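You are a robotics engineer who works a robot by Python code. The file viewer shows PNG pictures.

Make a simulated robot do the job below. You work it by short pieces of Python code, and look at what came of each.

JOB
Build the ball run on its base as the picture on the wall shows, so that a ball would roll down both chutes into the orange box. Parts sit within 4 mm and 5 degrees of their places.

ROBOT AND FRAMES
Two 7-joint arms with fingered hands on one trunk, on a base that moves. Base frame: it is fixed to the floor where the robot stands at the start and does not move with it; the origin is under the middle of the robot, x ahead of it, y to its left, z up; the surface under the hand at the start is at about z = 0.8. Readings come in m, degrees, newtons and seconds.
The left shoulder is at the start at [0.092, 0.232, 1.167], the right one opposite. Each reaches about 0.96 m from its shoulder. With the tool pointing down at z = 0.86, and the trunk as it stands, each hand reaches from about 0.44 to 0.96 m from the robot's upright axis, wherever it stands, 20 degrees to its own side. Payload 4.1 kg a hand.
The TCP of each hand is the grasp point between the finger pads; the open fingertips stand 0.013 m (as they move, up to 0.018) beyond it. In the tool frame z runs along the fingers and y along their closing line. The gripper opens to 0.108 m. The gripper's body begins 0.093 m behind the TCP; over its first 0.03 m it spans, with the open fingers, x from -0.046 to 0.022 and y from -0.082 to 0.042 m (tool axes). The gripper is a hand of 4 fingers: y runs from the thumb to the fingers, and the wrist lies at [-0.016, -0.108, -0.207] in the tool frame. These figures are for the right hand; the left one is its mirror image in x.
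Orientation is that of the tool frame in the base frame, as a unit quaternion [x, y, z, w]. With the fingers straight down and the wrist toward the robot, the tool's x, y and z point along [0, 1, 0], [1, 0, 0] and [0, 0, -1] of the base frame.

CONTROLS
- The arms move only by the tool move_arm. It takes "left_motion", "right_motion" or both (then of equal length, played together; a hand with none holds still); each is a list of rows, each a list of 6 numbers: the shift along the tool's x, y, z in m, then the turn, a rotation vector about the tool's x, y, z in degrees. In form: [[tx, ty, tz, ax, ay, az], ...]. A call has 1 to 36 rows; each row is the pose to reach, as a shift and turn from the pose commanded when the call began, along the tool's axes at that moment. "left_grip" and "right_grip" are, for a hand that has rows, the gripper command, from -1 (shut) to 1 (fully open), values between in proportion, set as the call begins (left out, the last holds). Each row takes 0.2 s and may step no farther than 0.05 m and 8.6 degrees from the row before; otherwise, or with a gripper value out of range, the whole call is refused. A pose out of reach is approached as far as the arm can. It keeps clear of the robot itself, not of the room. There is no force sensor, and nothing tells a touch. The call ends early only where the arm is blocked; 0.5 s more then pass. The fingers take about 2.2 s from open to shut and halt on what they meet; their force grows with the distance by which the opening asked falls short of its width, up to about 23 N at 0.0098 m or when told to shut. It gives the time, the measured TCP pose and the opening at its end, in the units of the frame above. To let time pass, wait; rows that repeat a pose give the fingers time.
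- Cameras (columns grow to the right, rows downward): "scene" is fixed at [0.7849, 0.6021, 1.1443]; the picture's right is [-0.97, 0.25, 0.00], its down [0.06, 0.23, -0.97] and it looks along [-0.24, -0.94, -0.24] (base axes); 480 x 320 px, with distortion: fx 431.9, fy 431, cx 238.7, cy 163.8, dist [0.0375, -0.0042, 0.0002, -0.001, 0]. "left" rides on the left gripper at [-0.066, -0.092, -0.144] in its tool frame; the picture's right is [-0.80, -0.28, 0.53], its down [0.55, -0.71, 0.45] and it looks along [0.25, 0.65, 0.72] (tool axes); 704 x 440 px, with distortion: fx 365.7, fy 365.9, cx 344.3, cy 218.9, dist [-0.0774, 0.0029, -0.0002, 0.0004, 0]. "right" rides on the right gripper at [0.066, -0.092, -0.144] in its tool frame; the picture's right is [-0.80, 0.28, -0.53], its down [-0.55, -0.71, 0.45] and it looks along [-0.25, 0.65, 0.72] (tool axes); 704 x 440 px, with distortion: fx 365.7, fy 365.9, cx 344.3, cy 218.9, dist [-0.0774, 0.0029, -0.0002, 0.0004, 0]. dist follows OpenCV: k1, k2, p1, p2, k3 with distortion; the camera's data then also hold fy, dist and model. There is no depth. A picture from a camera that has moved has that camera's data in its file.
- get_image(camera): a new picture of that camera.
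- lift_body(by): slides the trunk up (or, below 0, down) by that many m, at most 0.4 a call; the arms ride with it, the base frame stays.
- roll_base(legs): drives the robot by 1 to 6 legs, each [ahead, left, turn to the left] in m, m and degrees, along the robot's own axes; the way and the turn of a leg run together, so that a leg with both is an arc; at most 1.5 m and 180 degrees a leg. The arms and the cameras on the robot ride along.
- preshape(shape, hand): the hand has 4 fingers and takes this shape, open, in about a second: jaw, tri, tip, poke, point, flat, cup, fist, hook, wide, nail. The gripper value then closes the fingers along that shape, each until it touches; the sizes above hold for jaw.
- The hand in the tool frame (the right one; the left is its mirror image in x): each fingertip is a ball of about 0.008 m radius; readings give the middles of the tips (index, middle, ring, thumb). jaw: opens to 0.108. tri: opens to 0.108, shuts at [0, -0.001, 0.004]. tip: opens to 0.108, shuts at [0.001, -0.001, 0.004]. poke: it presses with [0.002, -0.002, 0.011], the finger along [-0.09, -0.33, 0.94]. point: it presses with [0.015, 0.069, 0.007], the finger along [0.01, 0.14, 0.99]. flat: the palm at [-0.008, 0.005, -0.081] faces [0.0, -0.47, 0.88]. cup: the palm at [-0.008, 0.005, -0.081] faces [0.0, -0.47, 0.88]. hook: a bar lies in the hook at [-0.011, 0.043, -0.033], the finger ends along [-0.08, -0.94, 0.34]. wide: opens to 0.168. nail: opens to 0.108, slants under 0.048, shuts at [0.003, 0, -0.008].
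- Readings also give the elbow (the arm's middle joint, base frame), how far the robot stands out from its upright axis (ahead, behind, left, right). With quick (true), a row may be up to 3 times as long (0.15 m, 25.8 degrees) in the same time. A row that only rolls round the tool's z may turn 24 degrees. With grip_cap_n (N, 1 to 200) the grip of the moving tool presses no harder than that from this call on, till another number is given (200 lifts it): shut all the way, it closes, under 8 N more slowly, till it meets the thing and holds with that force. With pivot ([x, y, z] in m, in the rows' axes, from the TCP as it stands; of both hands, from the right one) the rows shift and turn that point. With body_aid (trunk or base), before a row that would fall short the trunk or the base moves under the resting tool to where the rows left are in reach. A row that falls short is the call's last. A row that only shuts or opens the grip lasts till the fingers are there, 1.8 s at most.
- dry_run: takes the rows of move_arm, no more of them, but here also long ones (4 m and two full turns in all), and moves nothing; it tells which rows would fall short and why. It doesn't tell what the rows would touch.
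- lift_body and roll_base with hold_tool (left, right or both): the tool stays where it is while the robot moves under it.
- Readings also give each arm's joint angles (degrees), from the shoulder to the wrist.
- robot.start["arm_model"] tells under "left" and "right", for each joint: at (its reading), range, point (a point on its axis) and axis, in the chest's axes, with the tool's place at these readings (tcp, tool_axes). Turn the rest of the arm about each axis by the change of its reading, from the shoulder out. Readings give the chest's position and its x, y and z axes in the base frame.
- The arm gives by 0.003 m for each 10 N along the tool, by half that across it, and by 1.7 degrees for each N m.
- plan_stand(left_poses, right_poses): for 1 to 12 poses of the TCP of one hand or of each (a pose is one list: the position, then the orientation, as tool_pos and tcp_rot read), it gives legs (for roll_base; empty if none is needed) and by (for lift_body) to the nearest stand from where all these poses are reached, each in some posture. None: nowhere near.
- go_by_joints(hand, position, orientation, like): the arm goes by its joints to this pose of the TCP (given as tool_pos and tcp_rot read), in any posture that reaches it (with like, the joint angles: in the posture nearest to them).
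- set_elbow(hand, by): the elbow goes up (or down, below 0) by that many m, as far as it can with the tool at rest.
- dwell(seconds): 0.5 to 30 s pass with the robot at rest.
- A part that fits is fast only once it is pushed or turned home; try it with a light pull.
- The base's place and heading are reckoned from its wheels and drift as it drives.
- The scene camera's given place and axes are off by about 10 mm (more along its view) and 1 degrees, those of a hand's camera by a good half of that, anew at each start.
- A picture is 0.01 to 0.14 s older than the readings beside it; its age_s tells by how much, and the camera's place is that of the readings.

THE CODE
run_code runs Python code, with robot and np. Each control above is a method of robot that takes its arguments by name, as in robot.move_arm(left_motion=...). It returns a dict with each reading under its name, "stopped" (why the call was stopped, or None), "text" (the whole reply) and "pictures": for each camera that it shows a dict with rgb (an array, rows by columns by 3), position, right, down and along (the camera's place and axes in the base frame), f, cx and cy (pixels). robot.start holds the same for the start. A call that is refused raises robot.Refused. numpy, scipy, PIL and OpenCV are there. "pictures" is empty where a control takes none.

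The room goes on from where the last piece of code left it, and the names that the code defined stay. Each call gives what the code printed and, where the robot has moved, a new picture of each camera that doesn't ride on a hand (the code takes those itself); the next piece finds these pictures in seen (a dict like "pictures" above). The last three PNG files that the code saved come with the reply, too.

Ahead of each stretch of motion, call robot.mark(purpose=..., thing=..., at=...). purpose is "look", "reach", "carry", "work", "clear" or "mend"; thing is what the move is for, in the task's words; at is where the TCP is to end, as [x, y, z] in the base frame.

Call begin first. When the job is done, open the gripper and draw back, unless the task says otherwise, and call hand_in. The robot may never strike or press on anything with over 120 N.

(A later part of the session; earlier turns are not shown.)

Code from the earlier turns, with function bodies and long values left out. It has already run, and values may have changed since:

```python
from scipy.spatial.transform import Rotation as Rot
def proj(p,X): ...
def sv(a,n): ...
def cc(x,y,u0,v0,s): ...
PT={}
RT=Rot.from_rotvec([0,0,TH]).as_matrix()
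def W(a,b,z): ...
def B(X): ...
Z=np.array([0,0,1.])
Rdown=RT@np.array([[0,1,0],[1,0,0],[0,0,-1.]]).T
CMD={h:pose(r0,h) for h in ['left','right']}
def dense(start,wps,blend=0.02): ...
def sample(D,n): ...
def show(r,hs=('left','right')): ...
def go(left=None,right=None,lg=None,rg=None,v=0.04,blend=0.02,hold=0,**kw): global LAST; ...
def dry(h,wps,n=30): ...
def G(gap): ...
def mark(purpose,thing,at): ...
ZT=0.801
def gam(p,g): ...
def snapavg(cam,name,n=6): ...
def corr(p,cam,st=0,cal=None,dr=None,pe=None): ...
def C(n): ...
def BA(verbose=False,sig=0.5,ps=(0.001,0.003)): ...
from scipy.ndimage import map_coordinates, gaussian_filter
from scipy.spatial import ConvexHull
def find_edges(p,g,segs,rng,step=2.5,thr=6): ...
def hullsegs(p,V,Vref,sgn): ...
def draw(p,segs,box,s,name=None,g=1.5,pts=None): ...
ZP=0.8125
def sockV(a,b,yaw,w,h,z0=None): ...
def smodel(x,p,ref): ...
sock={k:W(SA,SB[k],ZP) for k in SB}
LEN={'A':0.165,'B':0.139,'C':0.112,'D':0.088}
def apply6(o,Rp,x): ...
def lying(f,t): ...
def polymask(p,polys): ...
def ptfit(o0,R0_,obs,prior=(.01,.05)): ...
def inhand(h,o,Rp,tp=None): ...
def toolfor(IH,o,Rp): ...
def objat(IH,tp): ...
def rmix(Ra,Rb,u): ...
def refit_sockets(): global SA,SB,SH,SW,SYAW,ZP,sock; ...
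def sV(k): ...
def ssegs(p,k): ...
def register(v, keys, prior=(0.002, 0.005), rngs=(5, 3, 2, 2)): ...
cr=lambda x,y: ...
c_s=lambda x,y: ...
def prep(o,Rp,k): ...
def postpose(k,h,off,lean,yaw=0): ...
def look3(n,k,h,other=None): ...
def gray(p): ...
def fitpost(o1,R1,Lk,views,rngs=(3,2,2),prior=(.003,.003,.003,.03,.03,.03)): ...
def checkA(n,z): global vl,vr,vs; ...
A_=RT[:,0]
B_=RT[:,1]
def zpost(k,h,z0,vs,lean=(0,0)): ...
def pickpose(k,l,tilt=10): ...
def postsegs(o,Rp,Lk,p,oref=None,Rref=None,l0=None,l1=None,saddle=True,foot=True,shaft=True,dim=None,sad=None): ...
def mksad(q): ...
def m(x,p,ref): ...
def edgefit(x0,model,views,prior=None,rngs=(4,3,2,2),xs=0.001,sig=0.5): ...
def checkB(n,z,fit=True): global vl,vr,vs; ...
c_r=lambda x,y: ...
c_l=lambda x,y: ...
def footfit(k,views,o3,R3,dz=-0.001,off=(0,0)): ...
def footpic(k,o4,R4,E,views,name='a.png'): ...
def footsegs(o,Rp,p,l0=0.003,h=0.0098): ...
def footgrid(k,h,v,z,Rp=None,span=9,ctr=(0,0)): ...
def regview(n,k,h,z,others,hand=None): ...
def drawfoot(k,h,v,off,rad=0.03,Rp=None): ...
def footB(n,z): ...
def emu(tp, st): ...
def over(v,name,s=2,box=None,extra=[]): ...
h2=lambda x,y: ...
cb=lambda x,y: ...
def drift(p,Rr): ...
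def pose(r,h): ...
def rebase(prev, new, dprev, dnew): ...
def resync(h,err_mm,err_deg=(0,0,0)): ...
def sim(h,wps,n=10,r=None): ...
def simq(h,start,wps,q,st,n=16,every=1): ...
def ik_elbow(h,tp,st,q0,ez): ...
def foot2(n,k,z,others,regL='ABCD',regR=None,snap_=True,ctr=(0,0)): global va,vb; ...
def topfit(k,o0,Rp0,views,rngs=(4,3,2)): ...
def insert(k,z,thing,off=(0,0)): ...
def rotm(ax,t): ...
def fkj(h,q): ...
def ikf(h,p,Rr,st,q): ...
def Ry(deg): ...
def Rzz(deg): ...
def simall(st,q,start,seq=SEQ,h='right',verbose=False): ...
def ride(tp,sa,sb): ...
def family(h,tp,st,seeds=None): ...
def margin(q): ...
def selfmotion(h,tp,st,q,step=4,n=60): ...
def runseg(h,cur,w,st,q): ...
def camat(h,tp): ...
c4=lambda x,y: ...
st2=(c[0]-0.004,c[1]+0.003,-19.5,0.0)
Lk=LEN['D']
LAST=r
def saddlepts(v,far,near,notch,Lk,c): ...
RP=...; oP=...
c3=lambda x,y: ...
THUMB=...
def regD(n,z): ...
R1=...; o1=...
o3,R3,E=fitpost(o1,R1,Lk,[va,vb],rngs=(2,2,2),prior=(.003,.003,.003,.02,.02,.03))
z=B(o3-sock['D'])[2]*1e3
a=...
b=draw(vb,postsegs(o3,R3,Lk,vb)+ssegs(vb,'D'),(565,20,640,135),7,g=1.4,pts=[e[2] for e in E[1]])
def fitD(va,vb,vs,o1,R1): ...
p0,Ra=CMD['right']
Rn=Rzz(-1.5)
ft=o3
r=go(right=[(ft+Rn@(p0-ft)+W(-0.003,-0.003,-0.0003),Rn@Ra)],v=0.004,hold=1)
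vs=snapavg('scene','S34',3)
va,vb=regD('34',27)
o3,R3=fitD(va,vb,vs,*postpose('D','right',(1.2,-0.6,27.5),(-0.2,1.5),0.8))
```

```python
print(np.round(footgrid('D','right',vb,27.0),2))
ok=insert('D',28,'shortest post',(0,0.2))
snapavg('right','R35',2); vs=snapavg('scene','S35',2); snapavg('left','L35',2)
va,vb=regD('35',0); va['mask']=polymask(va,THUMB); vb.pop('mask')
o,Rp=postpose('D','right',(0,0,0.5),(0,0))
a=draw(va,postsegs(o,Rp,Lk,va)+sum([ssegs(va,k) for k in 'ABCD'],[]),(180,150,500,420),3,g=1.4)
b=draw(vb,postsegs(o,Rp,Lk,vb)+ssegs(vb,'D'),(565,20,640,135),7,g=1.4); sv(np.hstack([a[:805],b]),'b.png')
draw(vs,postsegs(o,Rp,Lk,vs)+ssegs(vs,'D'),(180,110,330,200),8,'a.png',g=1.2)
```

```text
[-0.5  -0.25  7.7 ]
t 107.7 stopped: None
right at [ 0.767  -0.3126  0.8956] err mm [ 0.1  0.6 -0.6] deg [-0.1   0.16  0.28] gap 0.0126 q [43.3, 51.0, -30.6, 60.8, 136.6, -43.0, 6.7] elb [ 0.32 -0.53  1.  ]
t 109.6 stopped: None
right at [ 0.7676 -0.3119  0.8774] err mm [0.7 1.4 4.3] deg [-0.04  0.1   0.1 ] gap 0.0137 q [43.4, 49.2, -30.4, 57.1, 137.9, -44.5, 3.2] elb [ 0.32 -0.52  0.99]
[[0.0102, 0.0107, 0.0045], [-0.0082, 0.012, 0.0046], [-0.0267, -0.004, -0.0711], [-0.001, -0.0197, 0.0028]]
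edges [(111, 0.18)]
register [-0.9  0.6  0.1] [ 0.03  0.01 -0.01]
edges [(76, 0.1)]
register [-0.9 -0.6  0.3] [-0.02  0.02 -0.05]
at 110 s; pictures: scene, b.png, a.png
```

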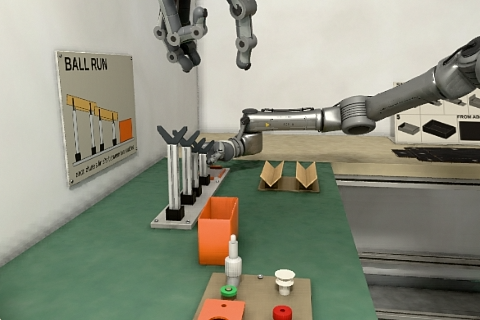

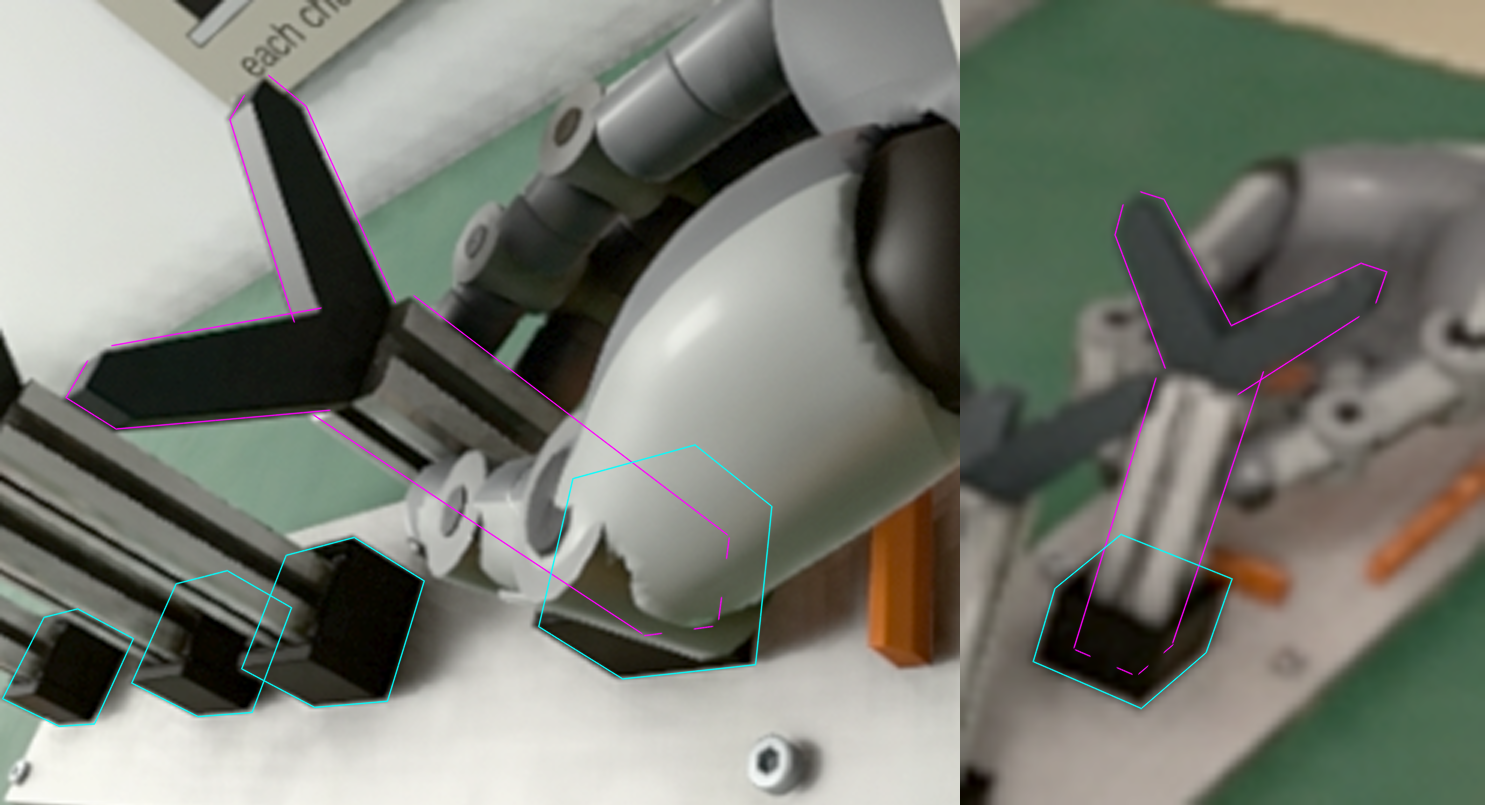

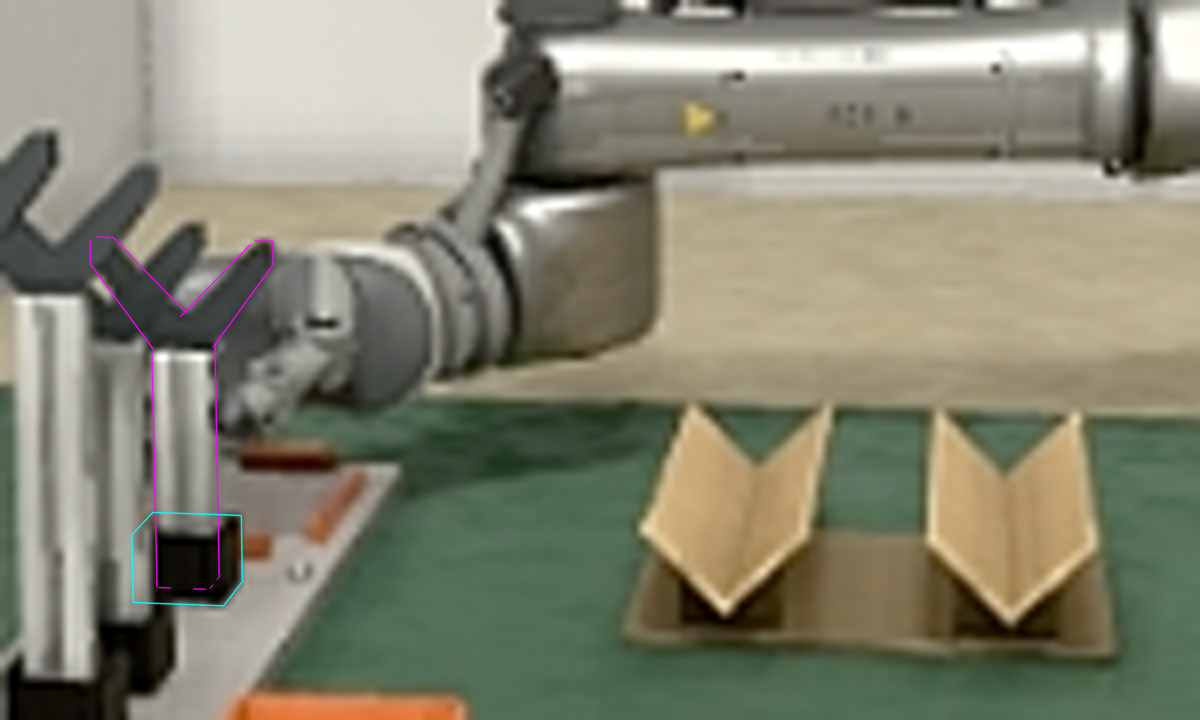

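```python
# rails: boxes with a centre (ca,cb), inner half sizes ia, ib, width w, height hgt, lengths la, lb
def railV(x):
    ca,cb,ia,ib,w,hg,la,lb=x; out=[]
    for (a0,a1,b0,b1) in((ca+ia,ca+ia+w,cb-lb/2,cb+lb/2),(ca-ia-w,ca-ia,cb-lb/2,cb+lb/2),(ca-la/2,ca+la/2,cb+ib,cb+ib+w),(ca-la/2,ca+la/2,cb-ib-w,cb-ib)):
        out.append(np.array([W(a-(b-cb)*SYAW,b+(a-ca)*SYAW,ZP+k*hg) for k in(0,1) for a,b in((a0,b0),(a0,b1),(a1,b1),(a1,b0))]))
    return out
def gray(p):
    a=p['rgb'].astype(float)
    if p.get('chan')=='green': return gaussian_filter(400*(a[...,1]-(a[...,0]+a[...,2])/2)/(a.mean(2)+25),0.6)
    if p.get('chan')=='orange': return gaussian_filter(-150*(a[...,0]-a[...,2])/(a.mean(2)+40),0.5)
    if p.get('chan')=='wood': return gaussian_filter(-(a[...,0]*1.2-a[...,1]*0.5-a[...,2]*0.2),0.5)
    return gaussian_filter(a.mean(2),0.5)
def rmodel(x,p,ref): return sum([hullsegs(p,V,Vr,1) for V,Vr in zip(railV(x),railV(ref))],[])
vv=[C('R23'),C('L23'),C('L30')]
for v in vv: v['chan']='orange'
xr,E=edgefit([0.7645,-0.4205,0.031,0.067,0.004,0.006,0.04,0.09],rmodel,vv,rngs=(4,3,2,2)); print(xr.round(4))
a=draw(vv[0],rmodel(xr,vv[0],xr),(190,290,310,430),6,g=1.2,pts=[e[2] for e in E[0]])
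b=draw(vv[1],rmodel(xr,vv[1],xr),(580,150,704,290),6,g=1.2,pts=[e[2] for e in E[1]]); sv(np.hstack([a,b]),'a.png')
```

```text
edges [(157, 0.23), (145, 0.42), (91, 0.23)]
[ 0.7639 -0.4221  0.0309  0.0675  0.0042  0.0078 -0.0904  0.0866]
at 110 s; pictures: a.png
```

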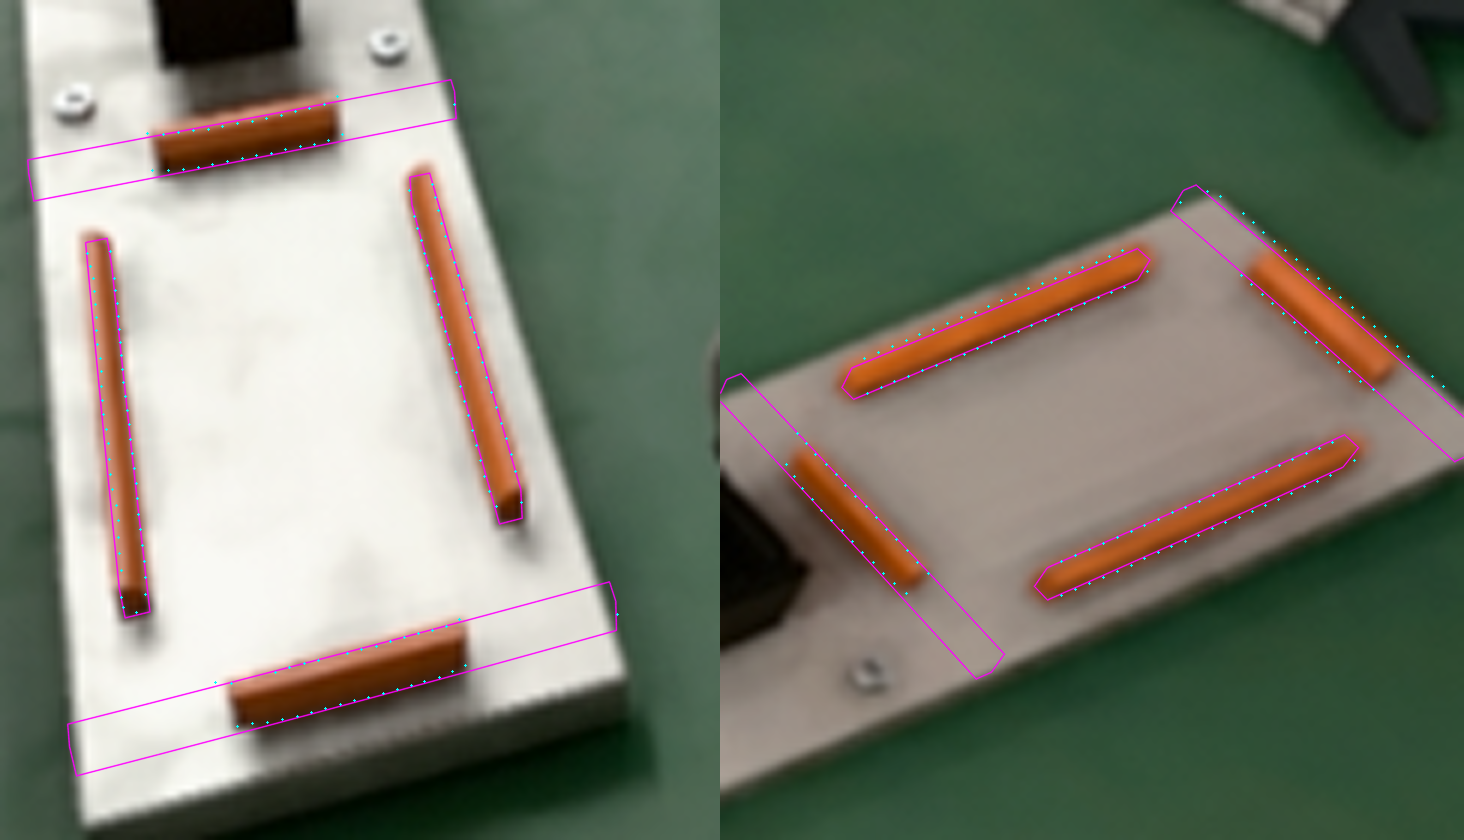

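```python
XC=W(xr[0],xr[1],ZP); BOXD=(0.058,0.1295,0.0845)
box0=(W(.6405,.1051,ZT),Rzz(2.8)@RT)
RX=Rzz(2.8)@Rdown; pX=box0[0]+0.0705*Z+0.003*A_
qX=XC+0.0705*Z+0.003*A_
p0,Ra=CMD['right']
w1=[(p0-0.05*Ra[:,2]+0.02*Z,Ra),(W(.66,-.33,.99),rmix(Ra,Rzz(25)@Rdown,.5)),(W(.59,-.10,1.02),Rzz(10)@Rdown),(pX+0.10*Z-0.01*A_,RX),(pX+0.065*Z,RX)]
w2=[(pX,RX),(pX+0.06*Z,RX),(W(.62,-.10,.97),RX),(W(.645,-.40,.99),Rdown),(qX+0.05*Z,Rdown),(qX,Rdown)]
q=np.array(LAST['right_joint angles'])
for tp in sample(dense(CMD['right'],w1),14)+sample(dense(w1[-1],w2),14):
    q,e,pts=ikf('right',*tp,st2,q); print(B(tp[0]).round(2),q.round(0),round(e,3),B(pts[3]).round(2),B(pts[5]).round(2))
dry('right',w1)
```

```text
[ 0.77 -0.32  0.88] [ 43.  49. -30.  55. 138. -47.   2.] 0.0 [ 0.32 -0.52  0.99] [ 0.65 -0.53  0.91]
[ 0.76 -0.35  0.9 ] [ 44.  52. -29.  54. 138. -49.   3.] 0.0 [ 0.32 -0.53  1.01] [ 0.65 -0.56  0.93]
[ 0.74 -0.35  0.93] [ 44.  61. -35.  69. 135. -44.   8.] 0.0 [ 0.3  -0.57  1.04] [ 0.63 -0.56  0.98]
[ 0.71 -0.34  0.95] [ 46.  70. -42.  83. 128. -38.  14.] 0.0 [ 0.28 -0.59  1.09] [ 0.61 -0.54  1.04]
[ 0.68 -0.34  0.98] [ 52.  77. -50.  95. 118. -35.  22.] 0.0 [ 0.26 -0.61  1.14] [ 0.59 -0.51  1.1 ]
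[ 0.65 -0.3   0.99] [ 61.  81. -61. 108.  97. -34.  41.] 0.0 [ 0.26 -0.61  1.18] [ 0.56 -0.45  1.15]
[ 0.63 -0.24  1.  ] [ 68.  77. -66. 118.  71. -44.  65.] 0.0 [ 0.29 -0.59  1.18] [ 0.54 -0.36  1.18]
[ 0.61 -0.17  1.01] [ 75.  68. -69. 124.  61. -62.  77.] 0.0 [ 0.34 -0.55  1.19] [ 0.51 -0.25  1.21]
[ 0.59 -0.11  1.02] [ 84.  57. -73. 124.  58. -78.  83.] 0.0 [ 0.39 -0.48  1.2 ] [ 0.49 -0.15  1.22]
[ 0.6  -0.04  1.01] [ 87.  45. -76. 117.  57. -83.  88.] 0.0 [ 0.43 -0.41  1.2 ] [ 0.5  -0.07  1.21]
[0.62 0.02 0.99] [ 89.  35. -78. 108.  55. -84.  91.] 0.0 [ 0.44 -0.34  1.19] [ 0.51 -0.    1.2 ]
[0.63 0.09 0.97] [ 90.  25. -79.  96.  55. -84.  93.] 0.0 [ 0.45 -0.27  1.18] [0.52 0.06 1.18]
[0.64 0.1  0.95] [ 89.  21. -81.  91.  53. -82.  93.] 0.0 [ 0.45 -0.25  1.16] [0.53 0.08 1.16]
[0.64 0.11 0.94] [ 88.  20. -82.  90.  52. -81.  93.] 0.0 [ 0.45 -0.25  1.16] [0.54 0.08 1.14]
[0.64 0.11 0.92] [ 87.  20. -83.  89.  51. -80.  93.] 0.0 [ 0.45 -0.25  1.15] [0.54 0.08 1.13]
[0.64 0.11 0.89] [ 85.  19. -85.  88.  48. -78.  94.] 0.0 [ 0.45 -0.25  1.13] [0.54 0.08 1.1 ]
[0.64 0.1  0.93] [ 87.  21. -82.  91.  51. -80.  93.] 0.0 [ 0.45 -0.26  1.15] [0.54 0.07 1.13]
[0.64 0.03 0.95] [ 86.  31. -81. 102.  51. -82.  94.] 0.0 [ 0.45 -0.32  1.16] [0.53 0.01 1.15]
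[ 0.63 -0.04  0.96] [ 84.  41. -80. 111.  52. -82.  92.] 0.0 [ 0.43 -0.39  1.17] [ 0.52 -0.06  1.16]
[ 0.62 -0.11  0.97] [ 82.  52. -79. 118.  53. -80.  89.] 0.0 [ 0.41 -0.45  1.18] [ 0.51 -0.13  1.18]
[ 0.63 -0.18  0.98] [ 80.  61. -77. 121.  54. -76.  85.] 0.0 [ 0.37 -0.51  1.19] [ 0.52 -0.2   1.18]
[ 0.63 -0.25  0.98] [ 77.  70. -77. 121.  55. -70.  79.] 0.0 [ 0.33 -0.55  1.2 ] [ 0.52 -0.27  1.19]
[ 0.64 -0.32  0.98] [ 75.  78. -76. 120.  58. -64.  71.] 0.0 [ 0.29 -0.58  1.21] [ 0.53 -0.34  1.19]
[ 0.65 -0.39  0.99] [ 74.  83. -76. 116.  62. -58.  63.] 0.0 [ 0.26 -0.6   1.22] [ 0.54 -0.4   1.19]
[ 0.7  -0.41  0.96] [ 73.  78. -77. 103.  64. -54.  56.] 0.0 [ 0.29 -0.59  1.2 ] [ 0.59 -0.43  1.17]
[ 0.76 -0.42  0.93] [ 72.  70. -78.  88.  67. -50.  49.] 0.0 [ 0.33 -0.56  1.18] [ 0.65 -0.44  1.14]
[ 0.77 -0.42  0.9 ] [ 70.  67. -79.  84.  65. -47.  49.] 0.0 [ 0.34 -0.55  1.16] [ 0.66 -0.44  1.1 ]
[ 0.77 -0.42  0.88] [ 69.  66. -79.  84.  64. -46.  49.] 0.0 [ 0.34 -0.55  1.15] [ 0.66 -0.44  1.09]
every row is in reach
right fingertips at the last pose, as now bent (base frame): [[0.649, -0.147, 0.931], [0.643, -0.165, 0.932], [0.622, -0.176, 1.007], [0.616, -0.146, 0.933]]
at 110 s; pictures: scene
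```

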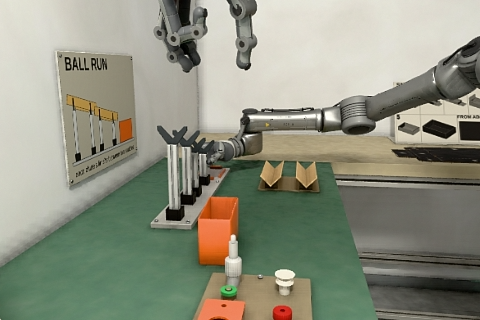

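```python
w1=[(p0-0.055*Ra[:,2]+0.02*Z,Ra),(W(.68,-.38,.99),rmix(Ra,Rzz(25)@Rdown,.5)),(W(.60,-.25,1.02),rmix(Ra,Rzz(12)@Rdown,.9)),(W(.59,-.05,1.01),Rzz(5)@Rdown),(pX+0.09*Z-0.01*A_,RX),(pX+0.06*Z,RX)]
print(runseg('right',CMD['right'],w1,st2,np.array(LAST['right_joint angles']))[:4])
mark('clear','shortest post',w1[0][0])
r=go(right=[(p0+0.004*Z,Ra)],rg=G(0.055),hold=4)
mark('reach','orange box',pX)
r=go(right=w1,v=0.045,rg=G(0.084),hold=1); print(r['right_fingertips'])
def boxV(o,Rb,d=None):
    d=BOXD if d is None else d
    return np.array([o+Rb@np.array([i*d[0]/2,j*d[1]/2,k*d[2]]) for k in(0,1) for i,j in((-1,-1),(-1,1),(1,1),(1,-1))])
def boxsegs(o,Rb,p,oref=None,Rref=None,d=None): return hullsegs(p,boxV(o,Rb,d),boxV(o if oref is None else oref,Rb if Rref is None else Rref),1)
v=snapavg('right','R36',2); vs=snapavg('scene','S36',2)
draw(v,boxsegs(*box0,v),(0,0,704,440),2,'a.png',g=1.2)
```

```text
(array([ 85.96854956,  19.48032111, -79.2877011 ,  89.20484281,
        49.8018791 , -82.53242418,  91.33782205]), np.float64(0.0001577980643739929), np.float64(17.364777628004916), np.float64(0.08438911106549653))
t 111.1 stopped: None
right at [ 0.7674 -0.3115  0.8749] err mm [ 0.5  1.7 -2.2] deg [-0.03  0.39  0.15] gap 0.0538 q [43.2, 49.5, -30.7, 57.8, 137.7, -44.1, 3.8] elb [ 0.32 -0.52  0.99]
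t 117.0 stopped: None
right at [0.6459 0.1051 0.9303] err mm [ 2.4 -0.  -1.2] deg [ 0.06  0.1  -0.03] gap 0.0869 q [86.4, 19.8, -78.9, 89.3, 50.1, -82.8, 91.2] elb [ 0.45 -0.25  1.14]
[[0.0091, 0.0502, 0.0049], [-0.0096, 0.0488, 0.0042], [-0.0269, -0.008, -0.0593], [-0.0068, -0.0497, 0.0029]]
at 117 s; pictures: scene, a.png
```

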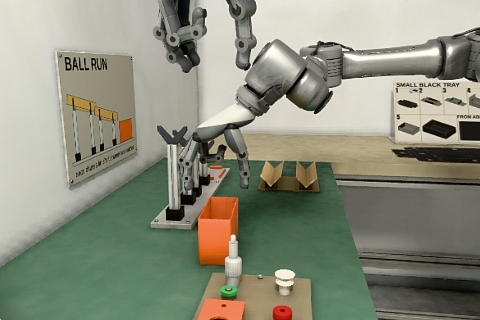

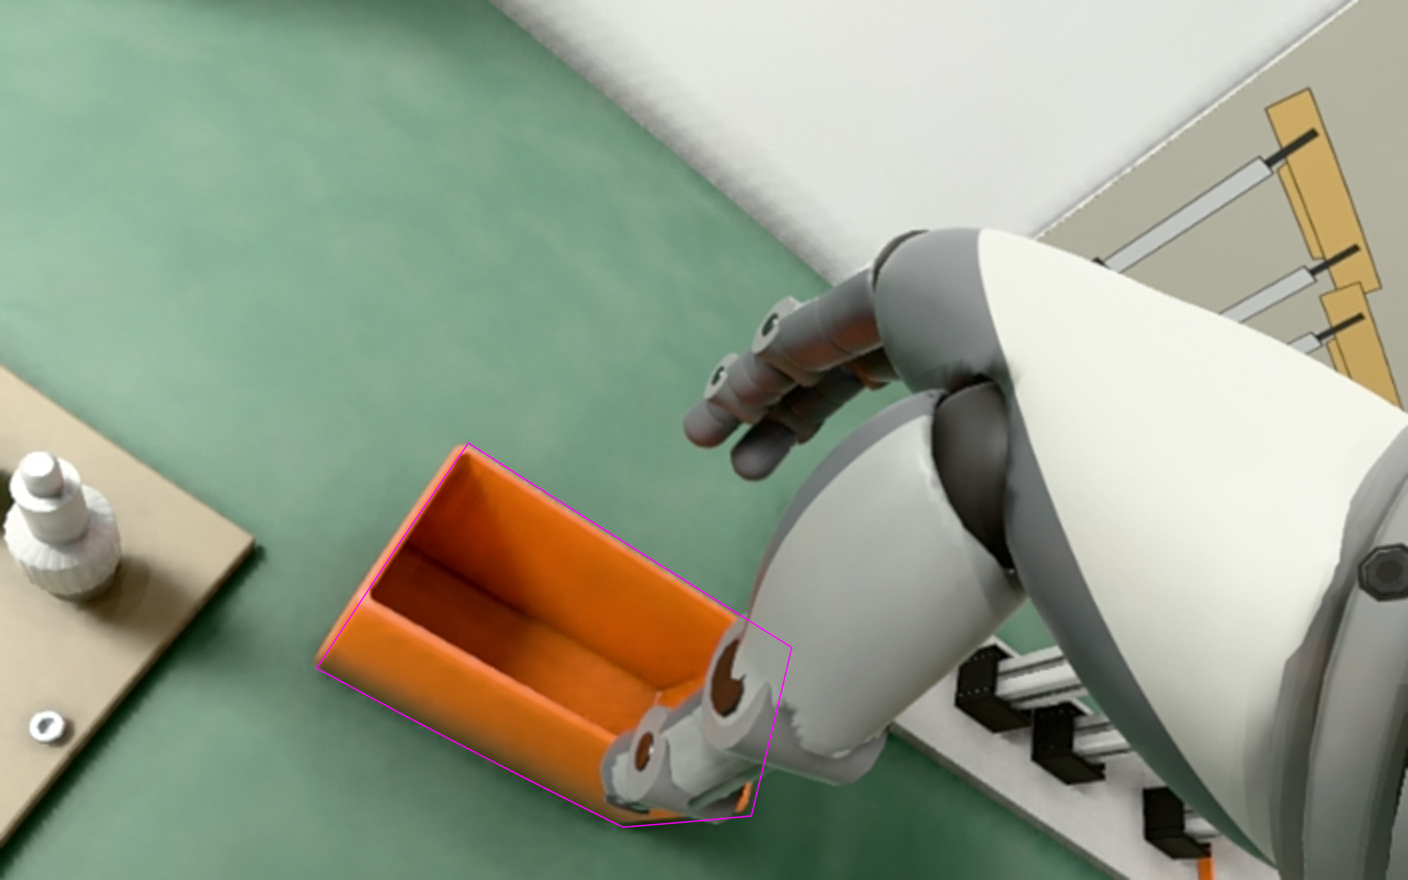

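```python
r=go(right=[(pX-0.002*A_+0.002*B_,RX)],v=0.025)
r=robot.move_arm(right_motion=[[0]*6]*3,right_grip=-1,grip_cap_n=10); LAST=r; show(r,['right']); print(r['right_fingertips'])
v=snapavg('right','R37',2); vs=snapavg('scene','S37',2); vl=snapavg('left','L37',2)
MBOX=[[(300,335),(350,315),(375,280),(390,240),(335,250),(330,215),(380,150),(440,110),(704,190),(704,440),(640,440),(505,298),(447,350),(428,392),(365,400),(300,385)]]
v['mask']=polymask(v,MBOX); v['chan']=vs['chan']=vl['chan']='orange'
def fitbox(o1,R1,views,prior=(.003,.003,.002,.02,.02,.03),rngs=(5,3,2)):
    def m(x,p,ref): return boxsegs(*apply6(o1,R1,x),p,*apply6(o1,R1,ref))
    x,E=edgefit(np.zeros(6),m,views,prior=lambda x:x/np.array(prior),rngs=rngs); o,Rb=apply6(o1,R1,x)
    print('box',B(o).round(4),np.degrees(Rot.from_matrix(RT.T@Rb).as_rotvec()).round(2)); return o,Rb,E
oX,RXb,E=fitbox(*box0,[v,vl,vs],prior=(.003,.003,.001,.005,.005,.03))
draw(v,boxsegs(oX,RXb,v),(0,100,560,440),2,'a.png',g=1.2,pts=[e[2] for e in E[0]])
a=draw(vl,boxsegs(oX,RXb,vl),(430,190,590,350),4,g=1.2,pts=[e[2] for e in E[1]]); b=draw(vs,boxsegs(oX,RXb,vs),(180,190,260,270),8,g=1.2,pts=[e[2] for e in E[2]]); sv(np.hstack([a,b]),'b.png')
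```

```text
t 118.5 stopped: None
right at [0.6413 0.1062 0.8711] err mm [-0.2 -0.9 -0.4] deg [ 0.03  0.25 -0.03] gap 0.0869 q [82.0, 17.6, -82.6, 87.5, 45.2, -79.6, 93.5] elb [ 0.44 -0.24  1.1 ]
t 120.8 stopped: None
right at [0.6414 0.1062 0.8714] err mm [-0.1 -0.9 -0.1] deg [ 0.03  0.25 -0.03] gap 0.0569 q [82.0, 17.7, -82.6, 87.5, 45.2, -79.6, 93.5] elb [ 0.44 -0.24  1.1 ]
[[0.0095, 0.0322, 0.0039], [-0.0082, 0.0331, 0.0044], [-0.0269, -0.008, -0.0593], [-0.0046, -0.04, 0.0026]]
edges [(218, 0.45), (74, 0.66), (65, 0.33)]
box [0.6393 0.107  0.8   ] [ 0.05 -0.31  3.08]
at 121 s; pictures: scene, a.png, b.png
```

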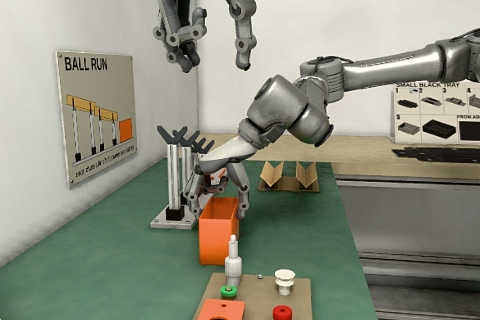

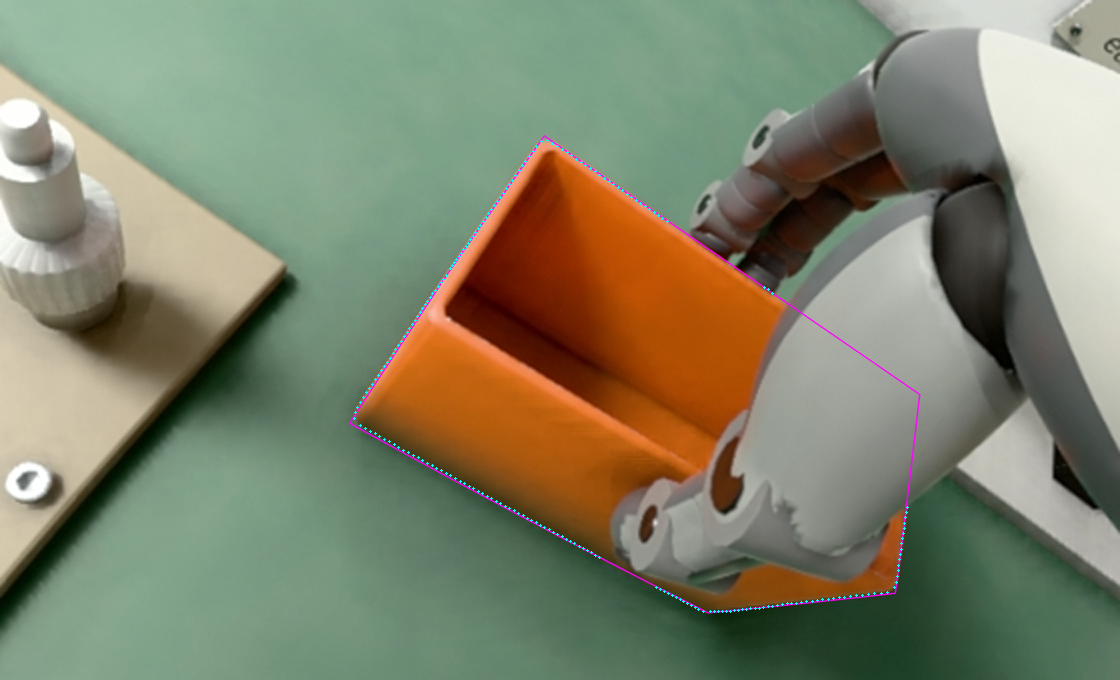

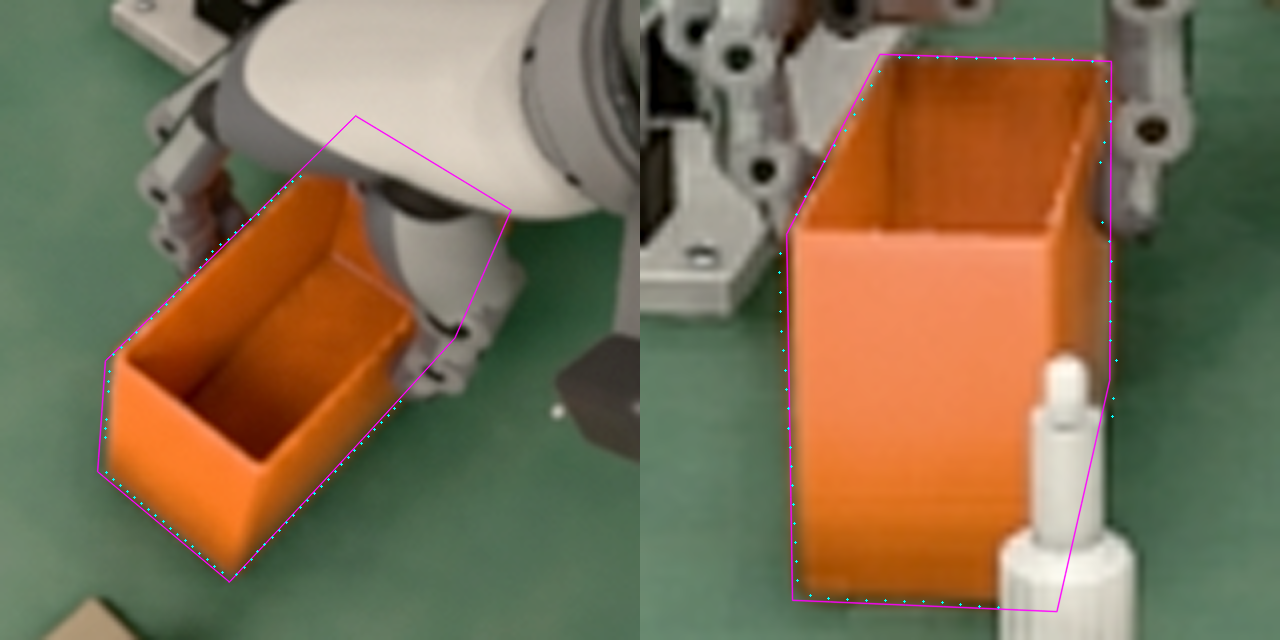

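```python
IH=inhand('right',oX+0.0007*Z,RXb,pose(LAST,'right')); print(IH[0].round(4))
RXt=Rzz(np.degrees(SYAW))@RT
hov=toolfor(IH,XC+0.015*Z,RXt)
p0,Ra=CMD['right']
wps=[(p0+0.05*Z,Ra),(W(.635,-.02,.965),Ra),(W(.64,-.33,.97),hov[1]),(W(.68,-.415,.965),hov[1]),(hov[0]+0.035*Z,hov[1]),hov]
print(runseg('right',CMD['right'],wps,st2,np.array(LAST['right_joint angles']))[:4])
mark('carry','orange box',hov[0]-0.015*Z)
r=go(right=wps,v=0.04,hold=1); print(r['right_fingertips'])
v=snapavg('right','R38',2); vs=snapavg('scene','S38',2); vl=snapavg('left','L38',2)
oX,RXb=objat(IH,pose(r,'right'))
def rsegs(p): xx=xr.copy(); xx[6]=0.041; return [s+((0,255,255),) for s in rmodel(xx,p,xx)]
draw(v,boxsegs(oX,RXb,v)+rsegs(v)+ssegs(v,'D')+ssegs(v,'C'),(0,0,704,440),2,'a.png',g=1.2)
a=draw(vl,boxsegs(oX,RXb,vl)+rsegs(vl)+ssegs(vl,'D'),(570,10,690,130),7,g=1.2); b=draw(vs,boxsegs(oX,RXb,vs)+rsegs(vs),(175,120,245,190),12,g=1.2); sv(np.hstack([a,b]),'b.png')
```

```text
[ 0.0009 -0.0018  0.0707]
(array([ 67.49258985,  66.10228523, -73.95308486,  83.78627189,
        64.31625981, -49.87895993,  46.57956082]), np.float64(0.00011349257242920796), np.float64(24.605924269537397), np.float64(0.2611555497850087))
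t 126.4 stopped: None
right at [ 0.765 -0.421  0.897] err mm [-1.4  2.  -0.1] deg [-0.06  0.17  0.07] gap 0.0513 q [68.5, 66.8, -74.5, 84.9, 64.4, -50.3, 47.3] elb [ 0.34 -0.56  1.14]
[[0.01, 0.0313, 0.0037], [-0.0095, 0.0316, 0.0046], [-0.0267, -0.004, -0.0707], [-0.0043, -0.038, 0.0029]]
at 126 s; pictures: scene, a.png, b.png
```

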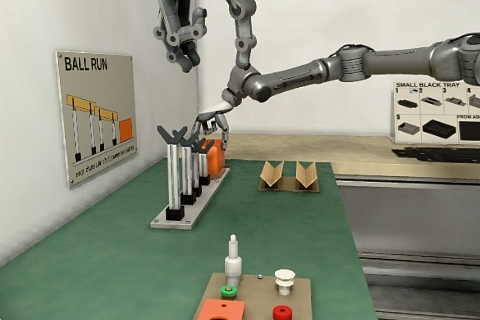

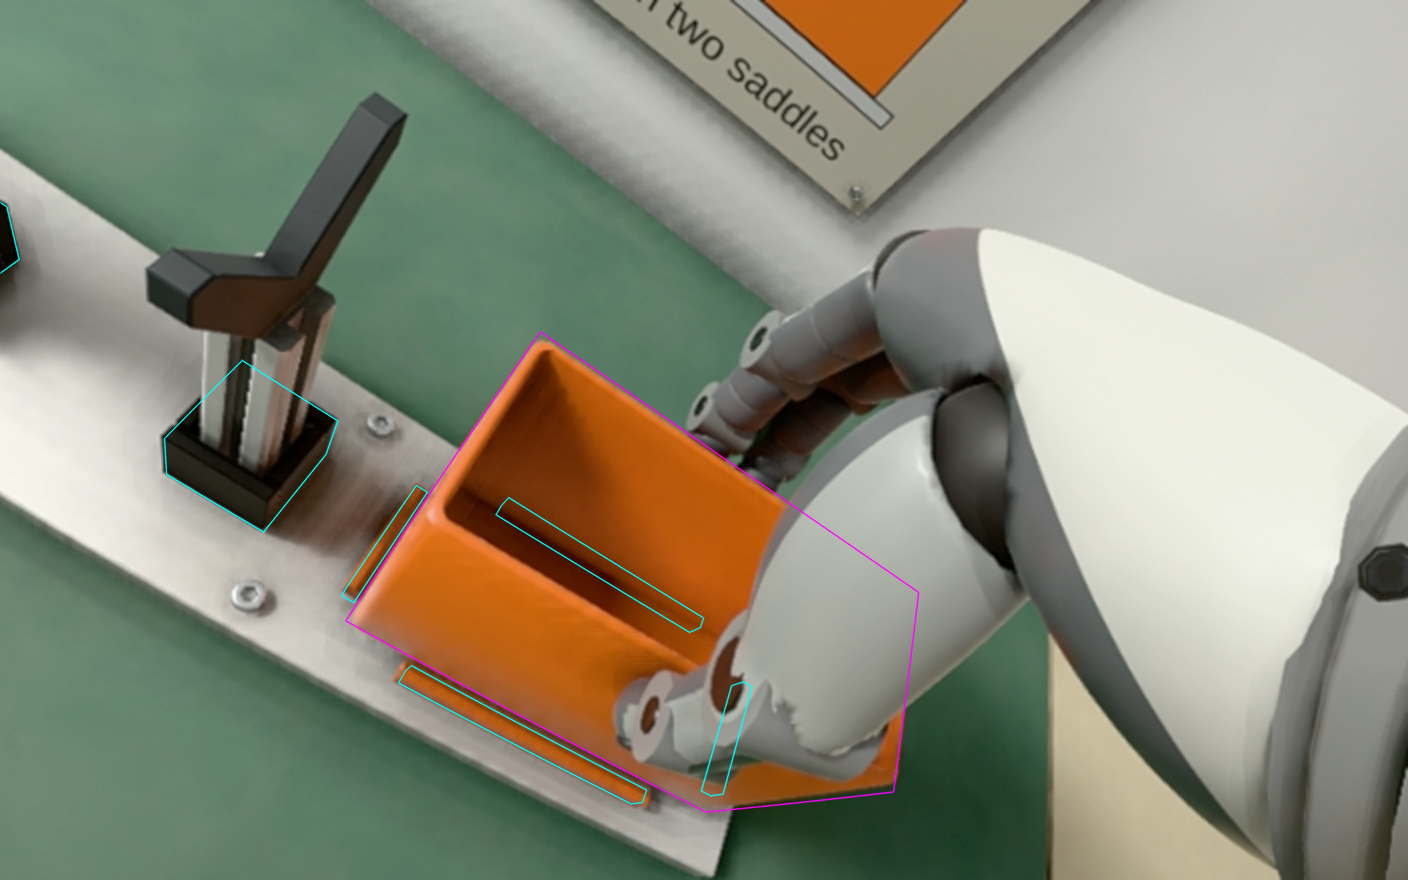

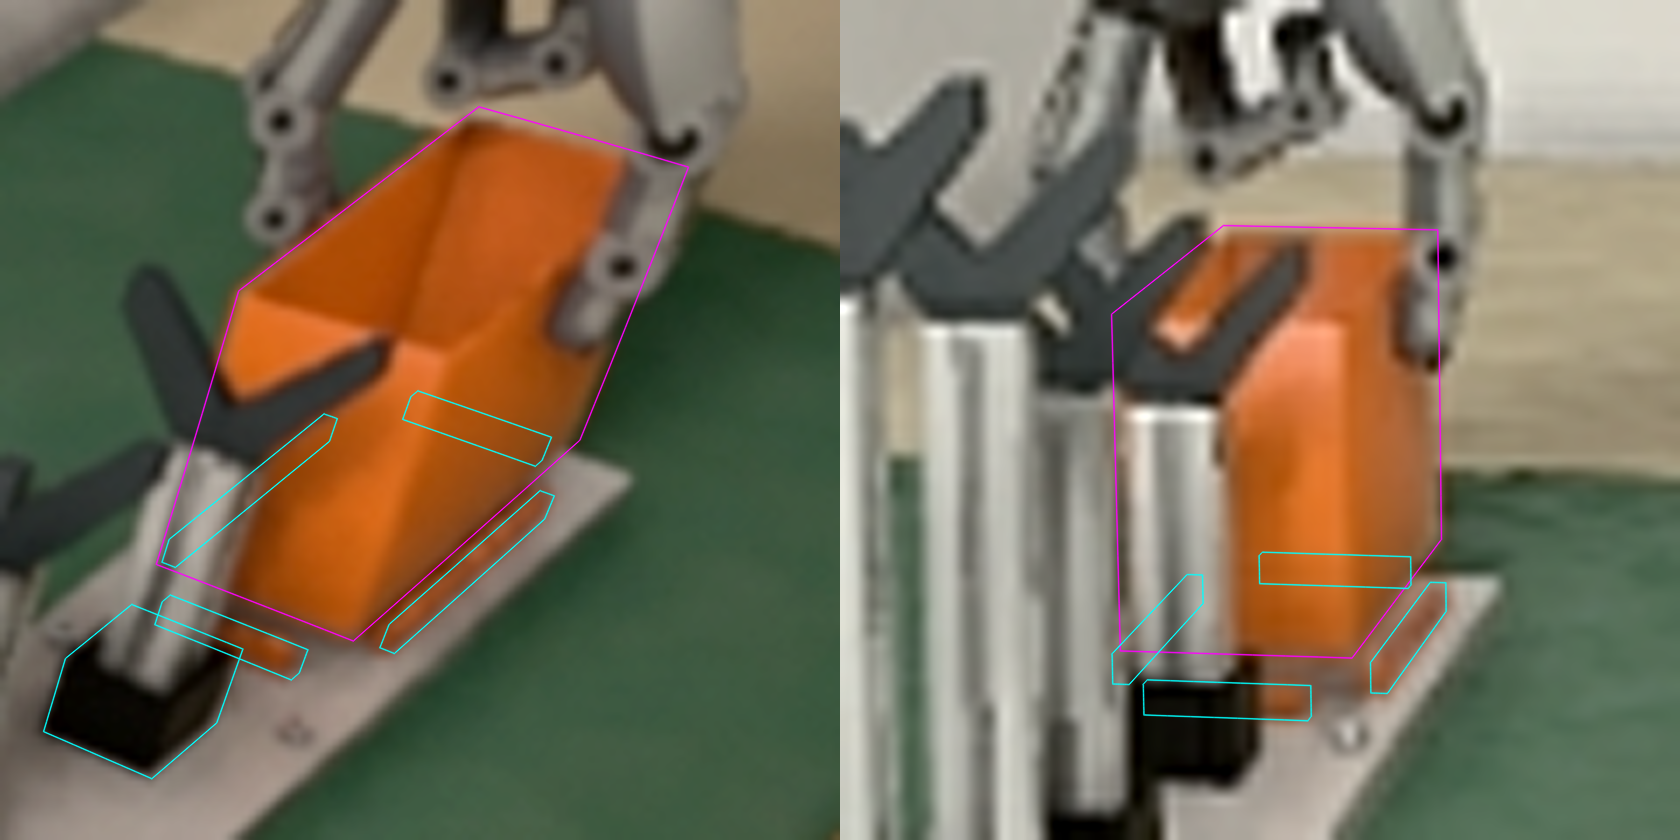

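```python
def postshadow(p,k,l0=0.024):
    V=np.array([sock[k]+RT@np.array([i*.013,j*.013,l]) for i in(-1,1) for j in(-1,1) for l in(l0,LEN[k])]); uv=proj(p,V); return uv[ConvexHull(uv).vertices]
v=C('R38'); v['mask']=polymask(v,[postshadow(v,'D')]); v=register(v,'D',prior=(.002,.001),rngs=(3,2,2))
print((proj(v,[PT['scr_n2'],PT['scr_f2']])-np.array([h2(248,594),h2(380,424)])).round(1))
v['mask']=polymask(v,MBOX+[[(195,325),(205,320),(330,392),(325,410)],[(165,295),(210,238),(216,243),(178,305)]]); v['chan']='orange'
vl=C('L38'); vl['mask']=polymask(vl,[postshadow(vl,k) for k in 'ABCD']); vl=register(vl,'ABCD',prior=(.003,.003),rngs=(3,2,2))
vl['mask']=polymask(vl,[[(570,45),(603,45),(628,55),(606,110),(570,110)],[(648,10),(690,10),(690,60),(648,62)],[(590,92),(625,98),(650,78),(652,90),(620,112)]]); vl['chan']='orange'
oX,RXb,E=fitbox(oX,RXb,[v,vl],prior=(.002,.002,.002,.02,.02,.02),rngs=(3,2,2)); print((B(oX-XC)*1e3).round(1))
draw(v,boxsegs(oX,RXb,v)+rsegs(v)+ssegs(v,'D'),(70,150,470,440),3,'a.png',g=1.2,pts=[e[2] for e in E[0]])
```

```text
edges [(48, 0.13)]
register [-0.2  0.4  0.4] [0. 0. 0.]
[[-1.1  0.8]
 [-1.2 -0.1]]
edges [(75, 0.09)]
register [0.3 0.2 0. ] [ 0.   -0.01  0.01]
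edges [(142, 0.22), (28, 0.54)]
box [ 0.7625 -0.4217  0.8247] [-0.2   0.96  1.07]
[-1.4  0.4 13.3]
at 126 s; pictures: a.png
```

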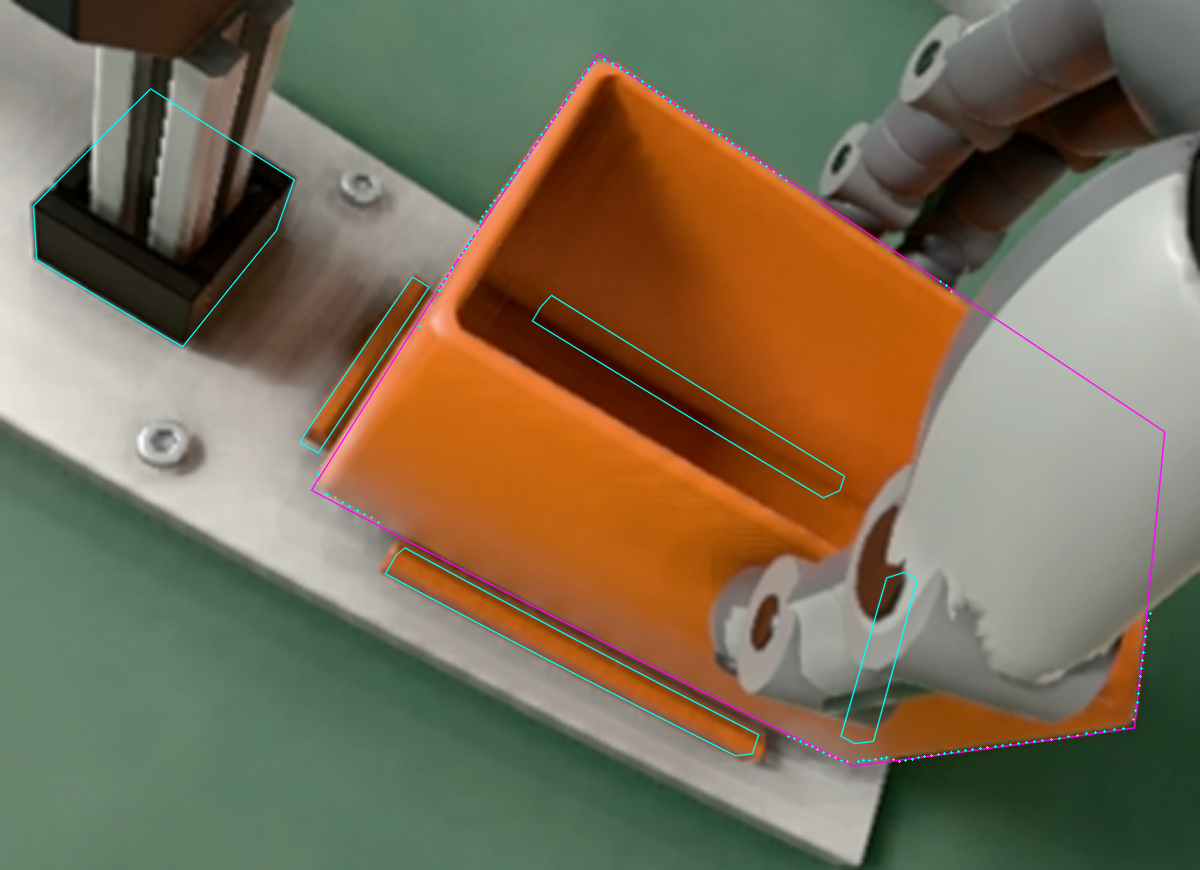

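```python
p0,Ra=CMD['right']; Rn=Rzz(-0.8); p1=p0+W(0.0012,-0.0003,0)
r=go(right=[(p1-0.003*Z,Rn@Ra),(p1-0.015*Z,Rn@Ra)],v=0.004,blend=0); print(r['right_fingertips'])
v=snapavg('right','R39',2); v['mask']=polymask(v,[postshadow(v,'D')]); v=register(v,'D',prior=(.002,.001),rngs=(3,2,2))
v['mask']=polymask(v,MBOX+[[(180,300),(205,300),(330,385),(325,410),(180,335)],[(165,295),(200,228),(216,243),(178,305)]]); v['chan']='orange'
vl=snapavg('left','L39',2); vl['mask']=polymask(vl,[postshadow(vl,k) for k in 'ABCD']); vl=register(vl,'ABCD',prior=(.003,.003),rngs=(3,2,2))
vl['mask']=polymask(vl,[[(570,45),(603,45),(628,55),(606,110),(570,110)],[(645,10),(690,10),(690,66),(645,68)],[(590,92),(625,98),(650,78),(652,90),(620,112)]]); vl['chan']='orange'
oX,RXb,E=fitbox(XC,RXt,[v,vl],prior=(.002,.002,.002,.02,.02,.02),rngs=(3,2,2)); print((B(oX-XC)*1e3).round(1))
draw(v,boxsegs(oX,RXb,v)+ssegs(v,'D'),(40,130,470,440),3,'a.png',g=1.2,pts=[e[2] for e in E[0]])
draw(vl,boxsegs(oX,RXb,vl)+ssegs(vl,'D'),(570,10,690,130),7,'b.png',g=1.2,pts=[e[2] for e in E[1]])
```

```text
t 128.3 stopped: None
right at [ 0.7666 -0.4212  0.8842] err mm [-0.9  2.1  2.1] deg [0.03 0.1  0.04] gap 0.0516 q [67.3, 65.9, -74.6, 84.0, 62.9, -49.6, 48.6] elb [ 0.34 -0.55  1.14]
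[[0.01, 0.0313, 0.0037], [-0.0096, 0.0308, 0.0048], [-0.0267, -0.004, -0.0707], [-0.0043, -0.038, 0.0029]]
edges [(49, 0.21)]
register [-1.4  0.4  0.1] [0. 0. 0.]
edges [(75, 0.09)]
register [0.3 0.3 0. ] [ 0.01 -0.01  0.01]
edges [(148, 0.32), (21, 0.37)]
box [ 0.7648 -0.4226  0.8116] [-0.61 -0.11  0.35]
[ 0.9 -0.4  0.2]
at 128 s; pictures: scene, a.png, b.png
```

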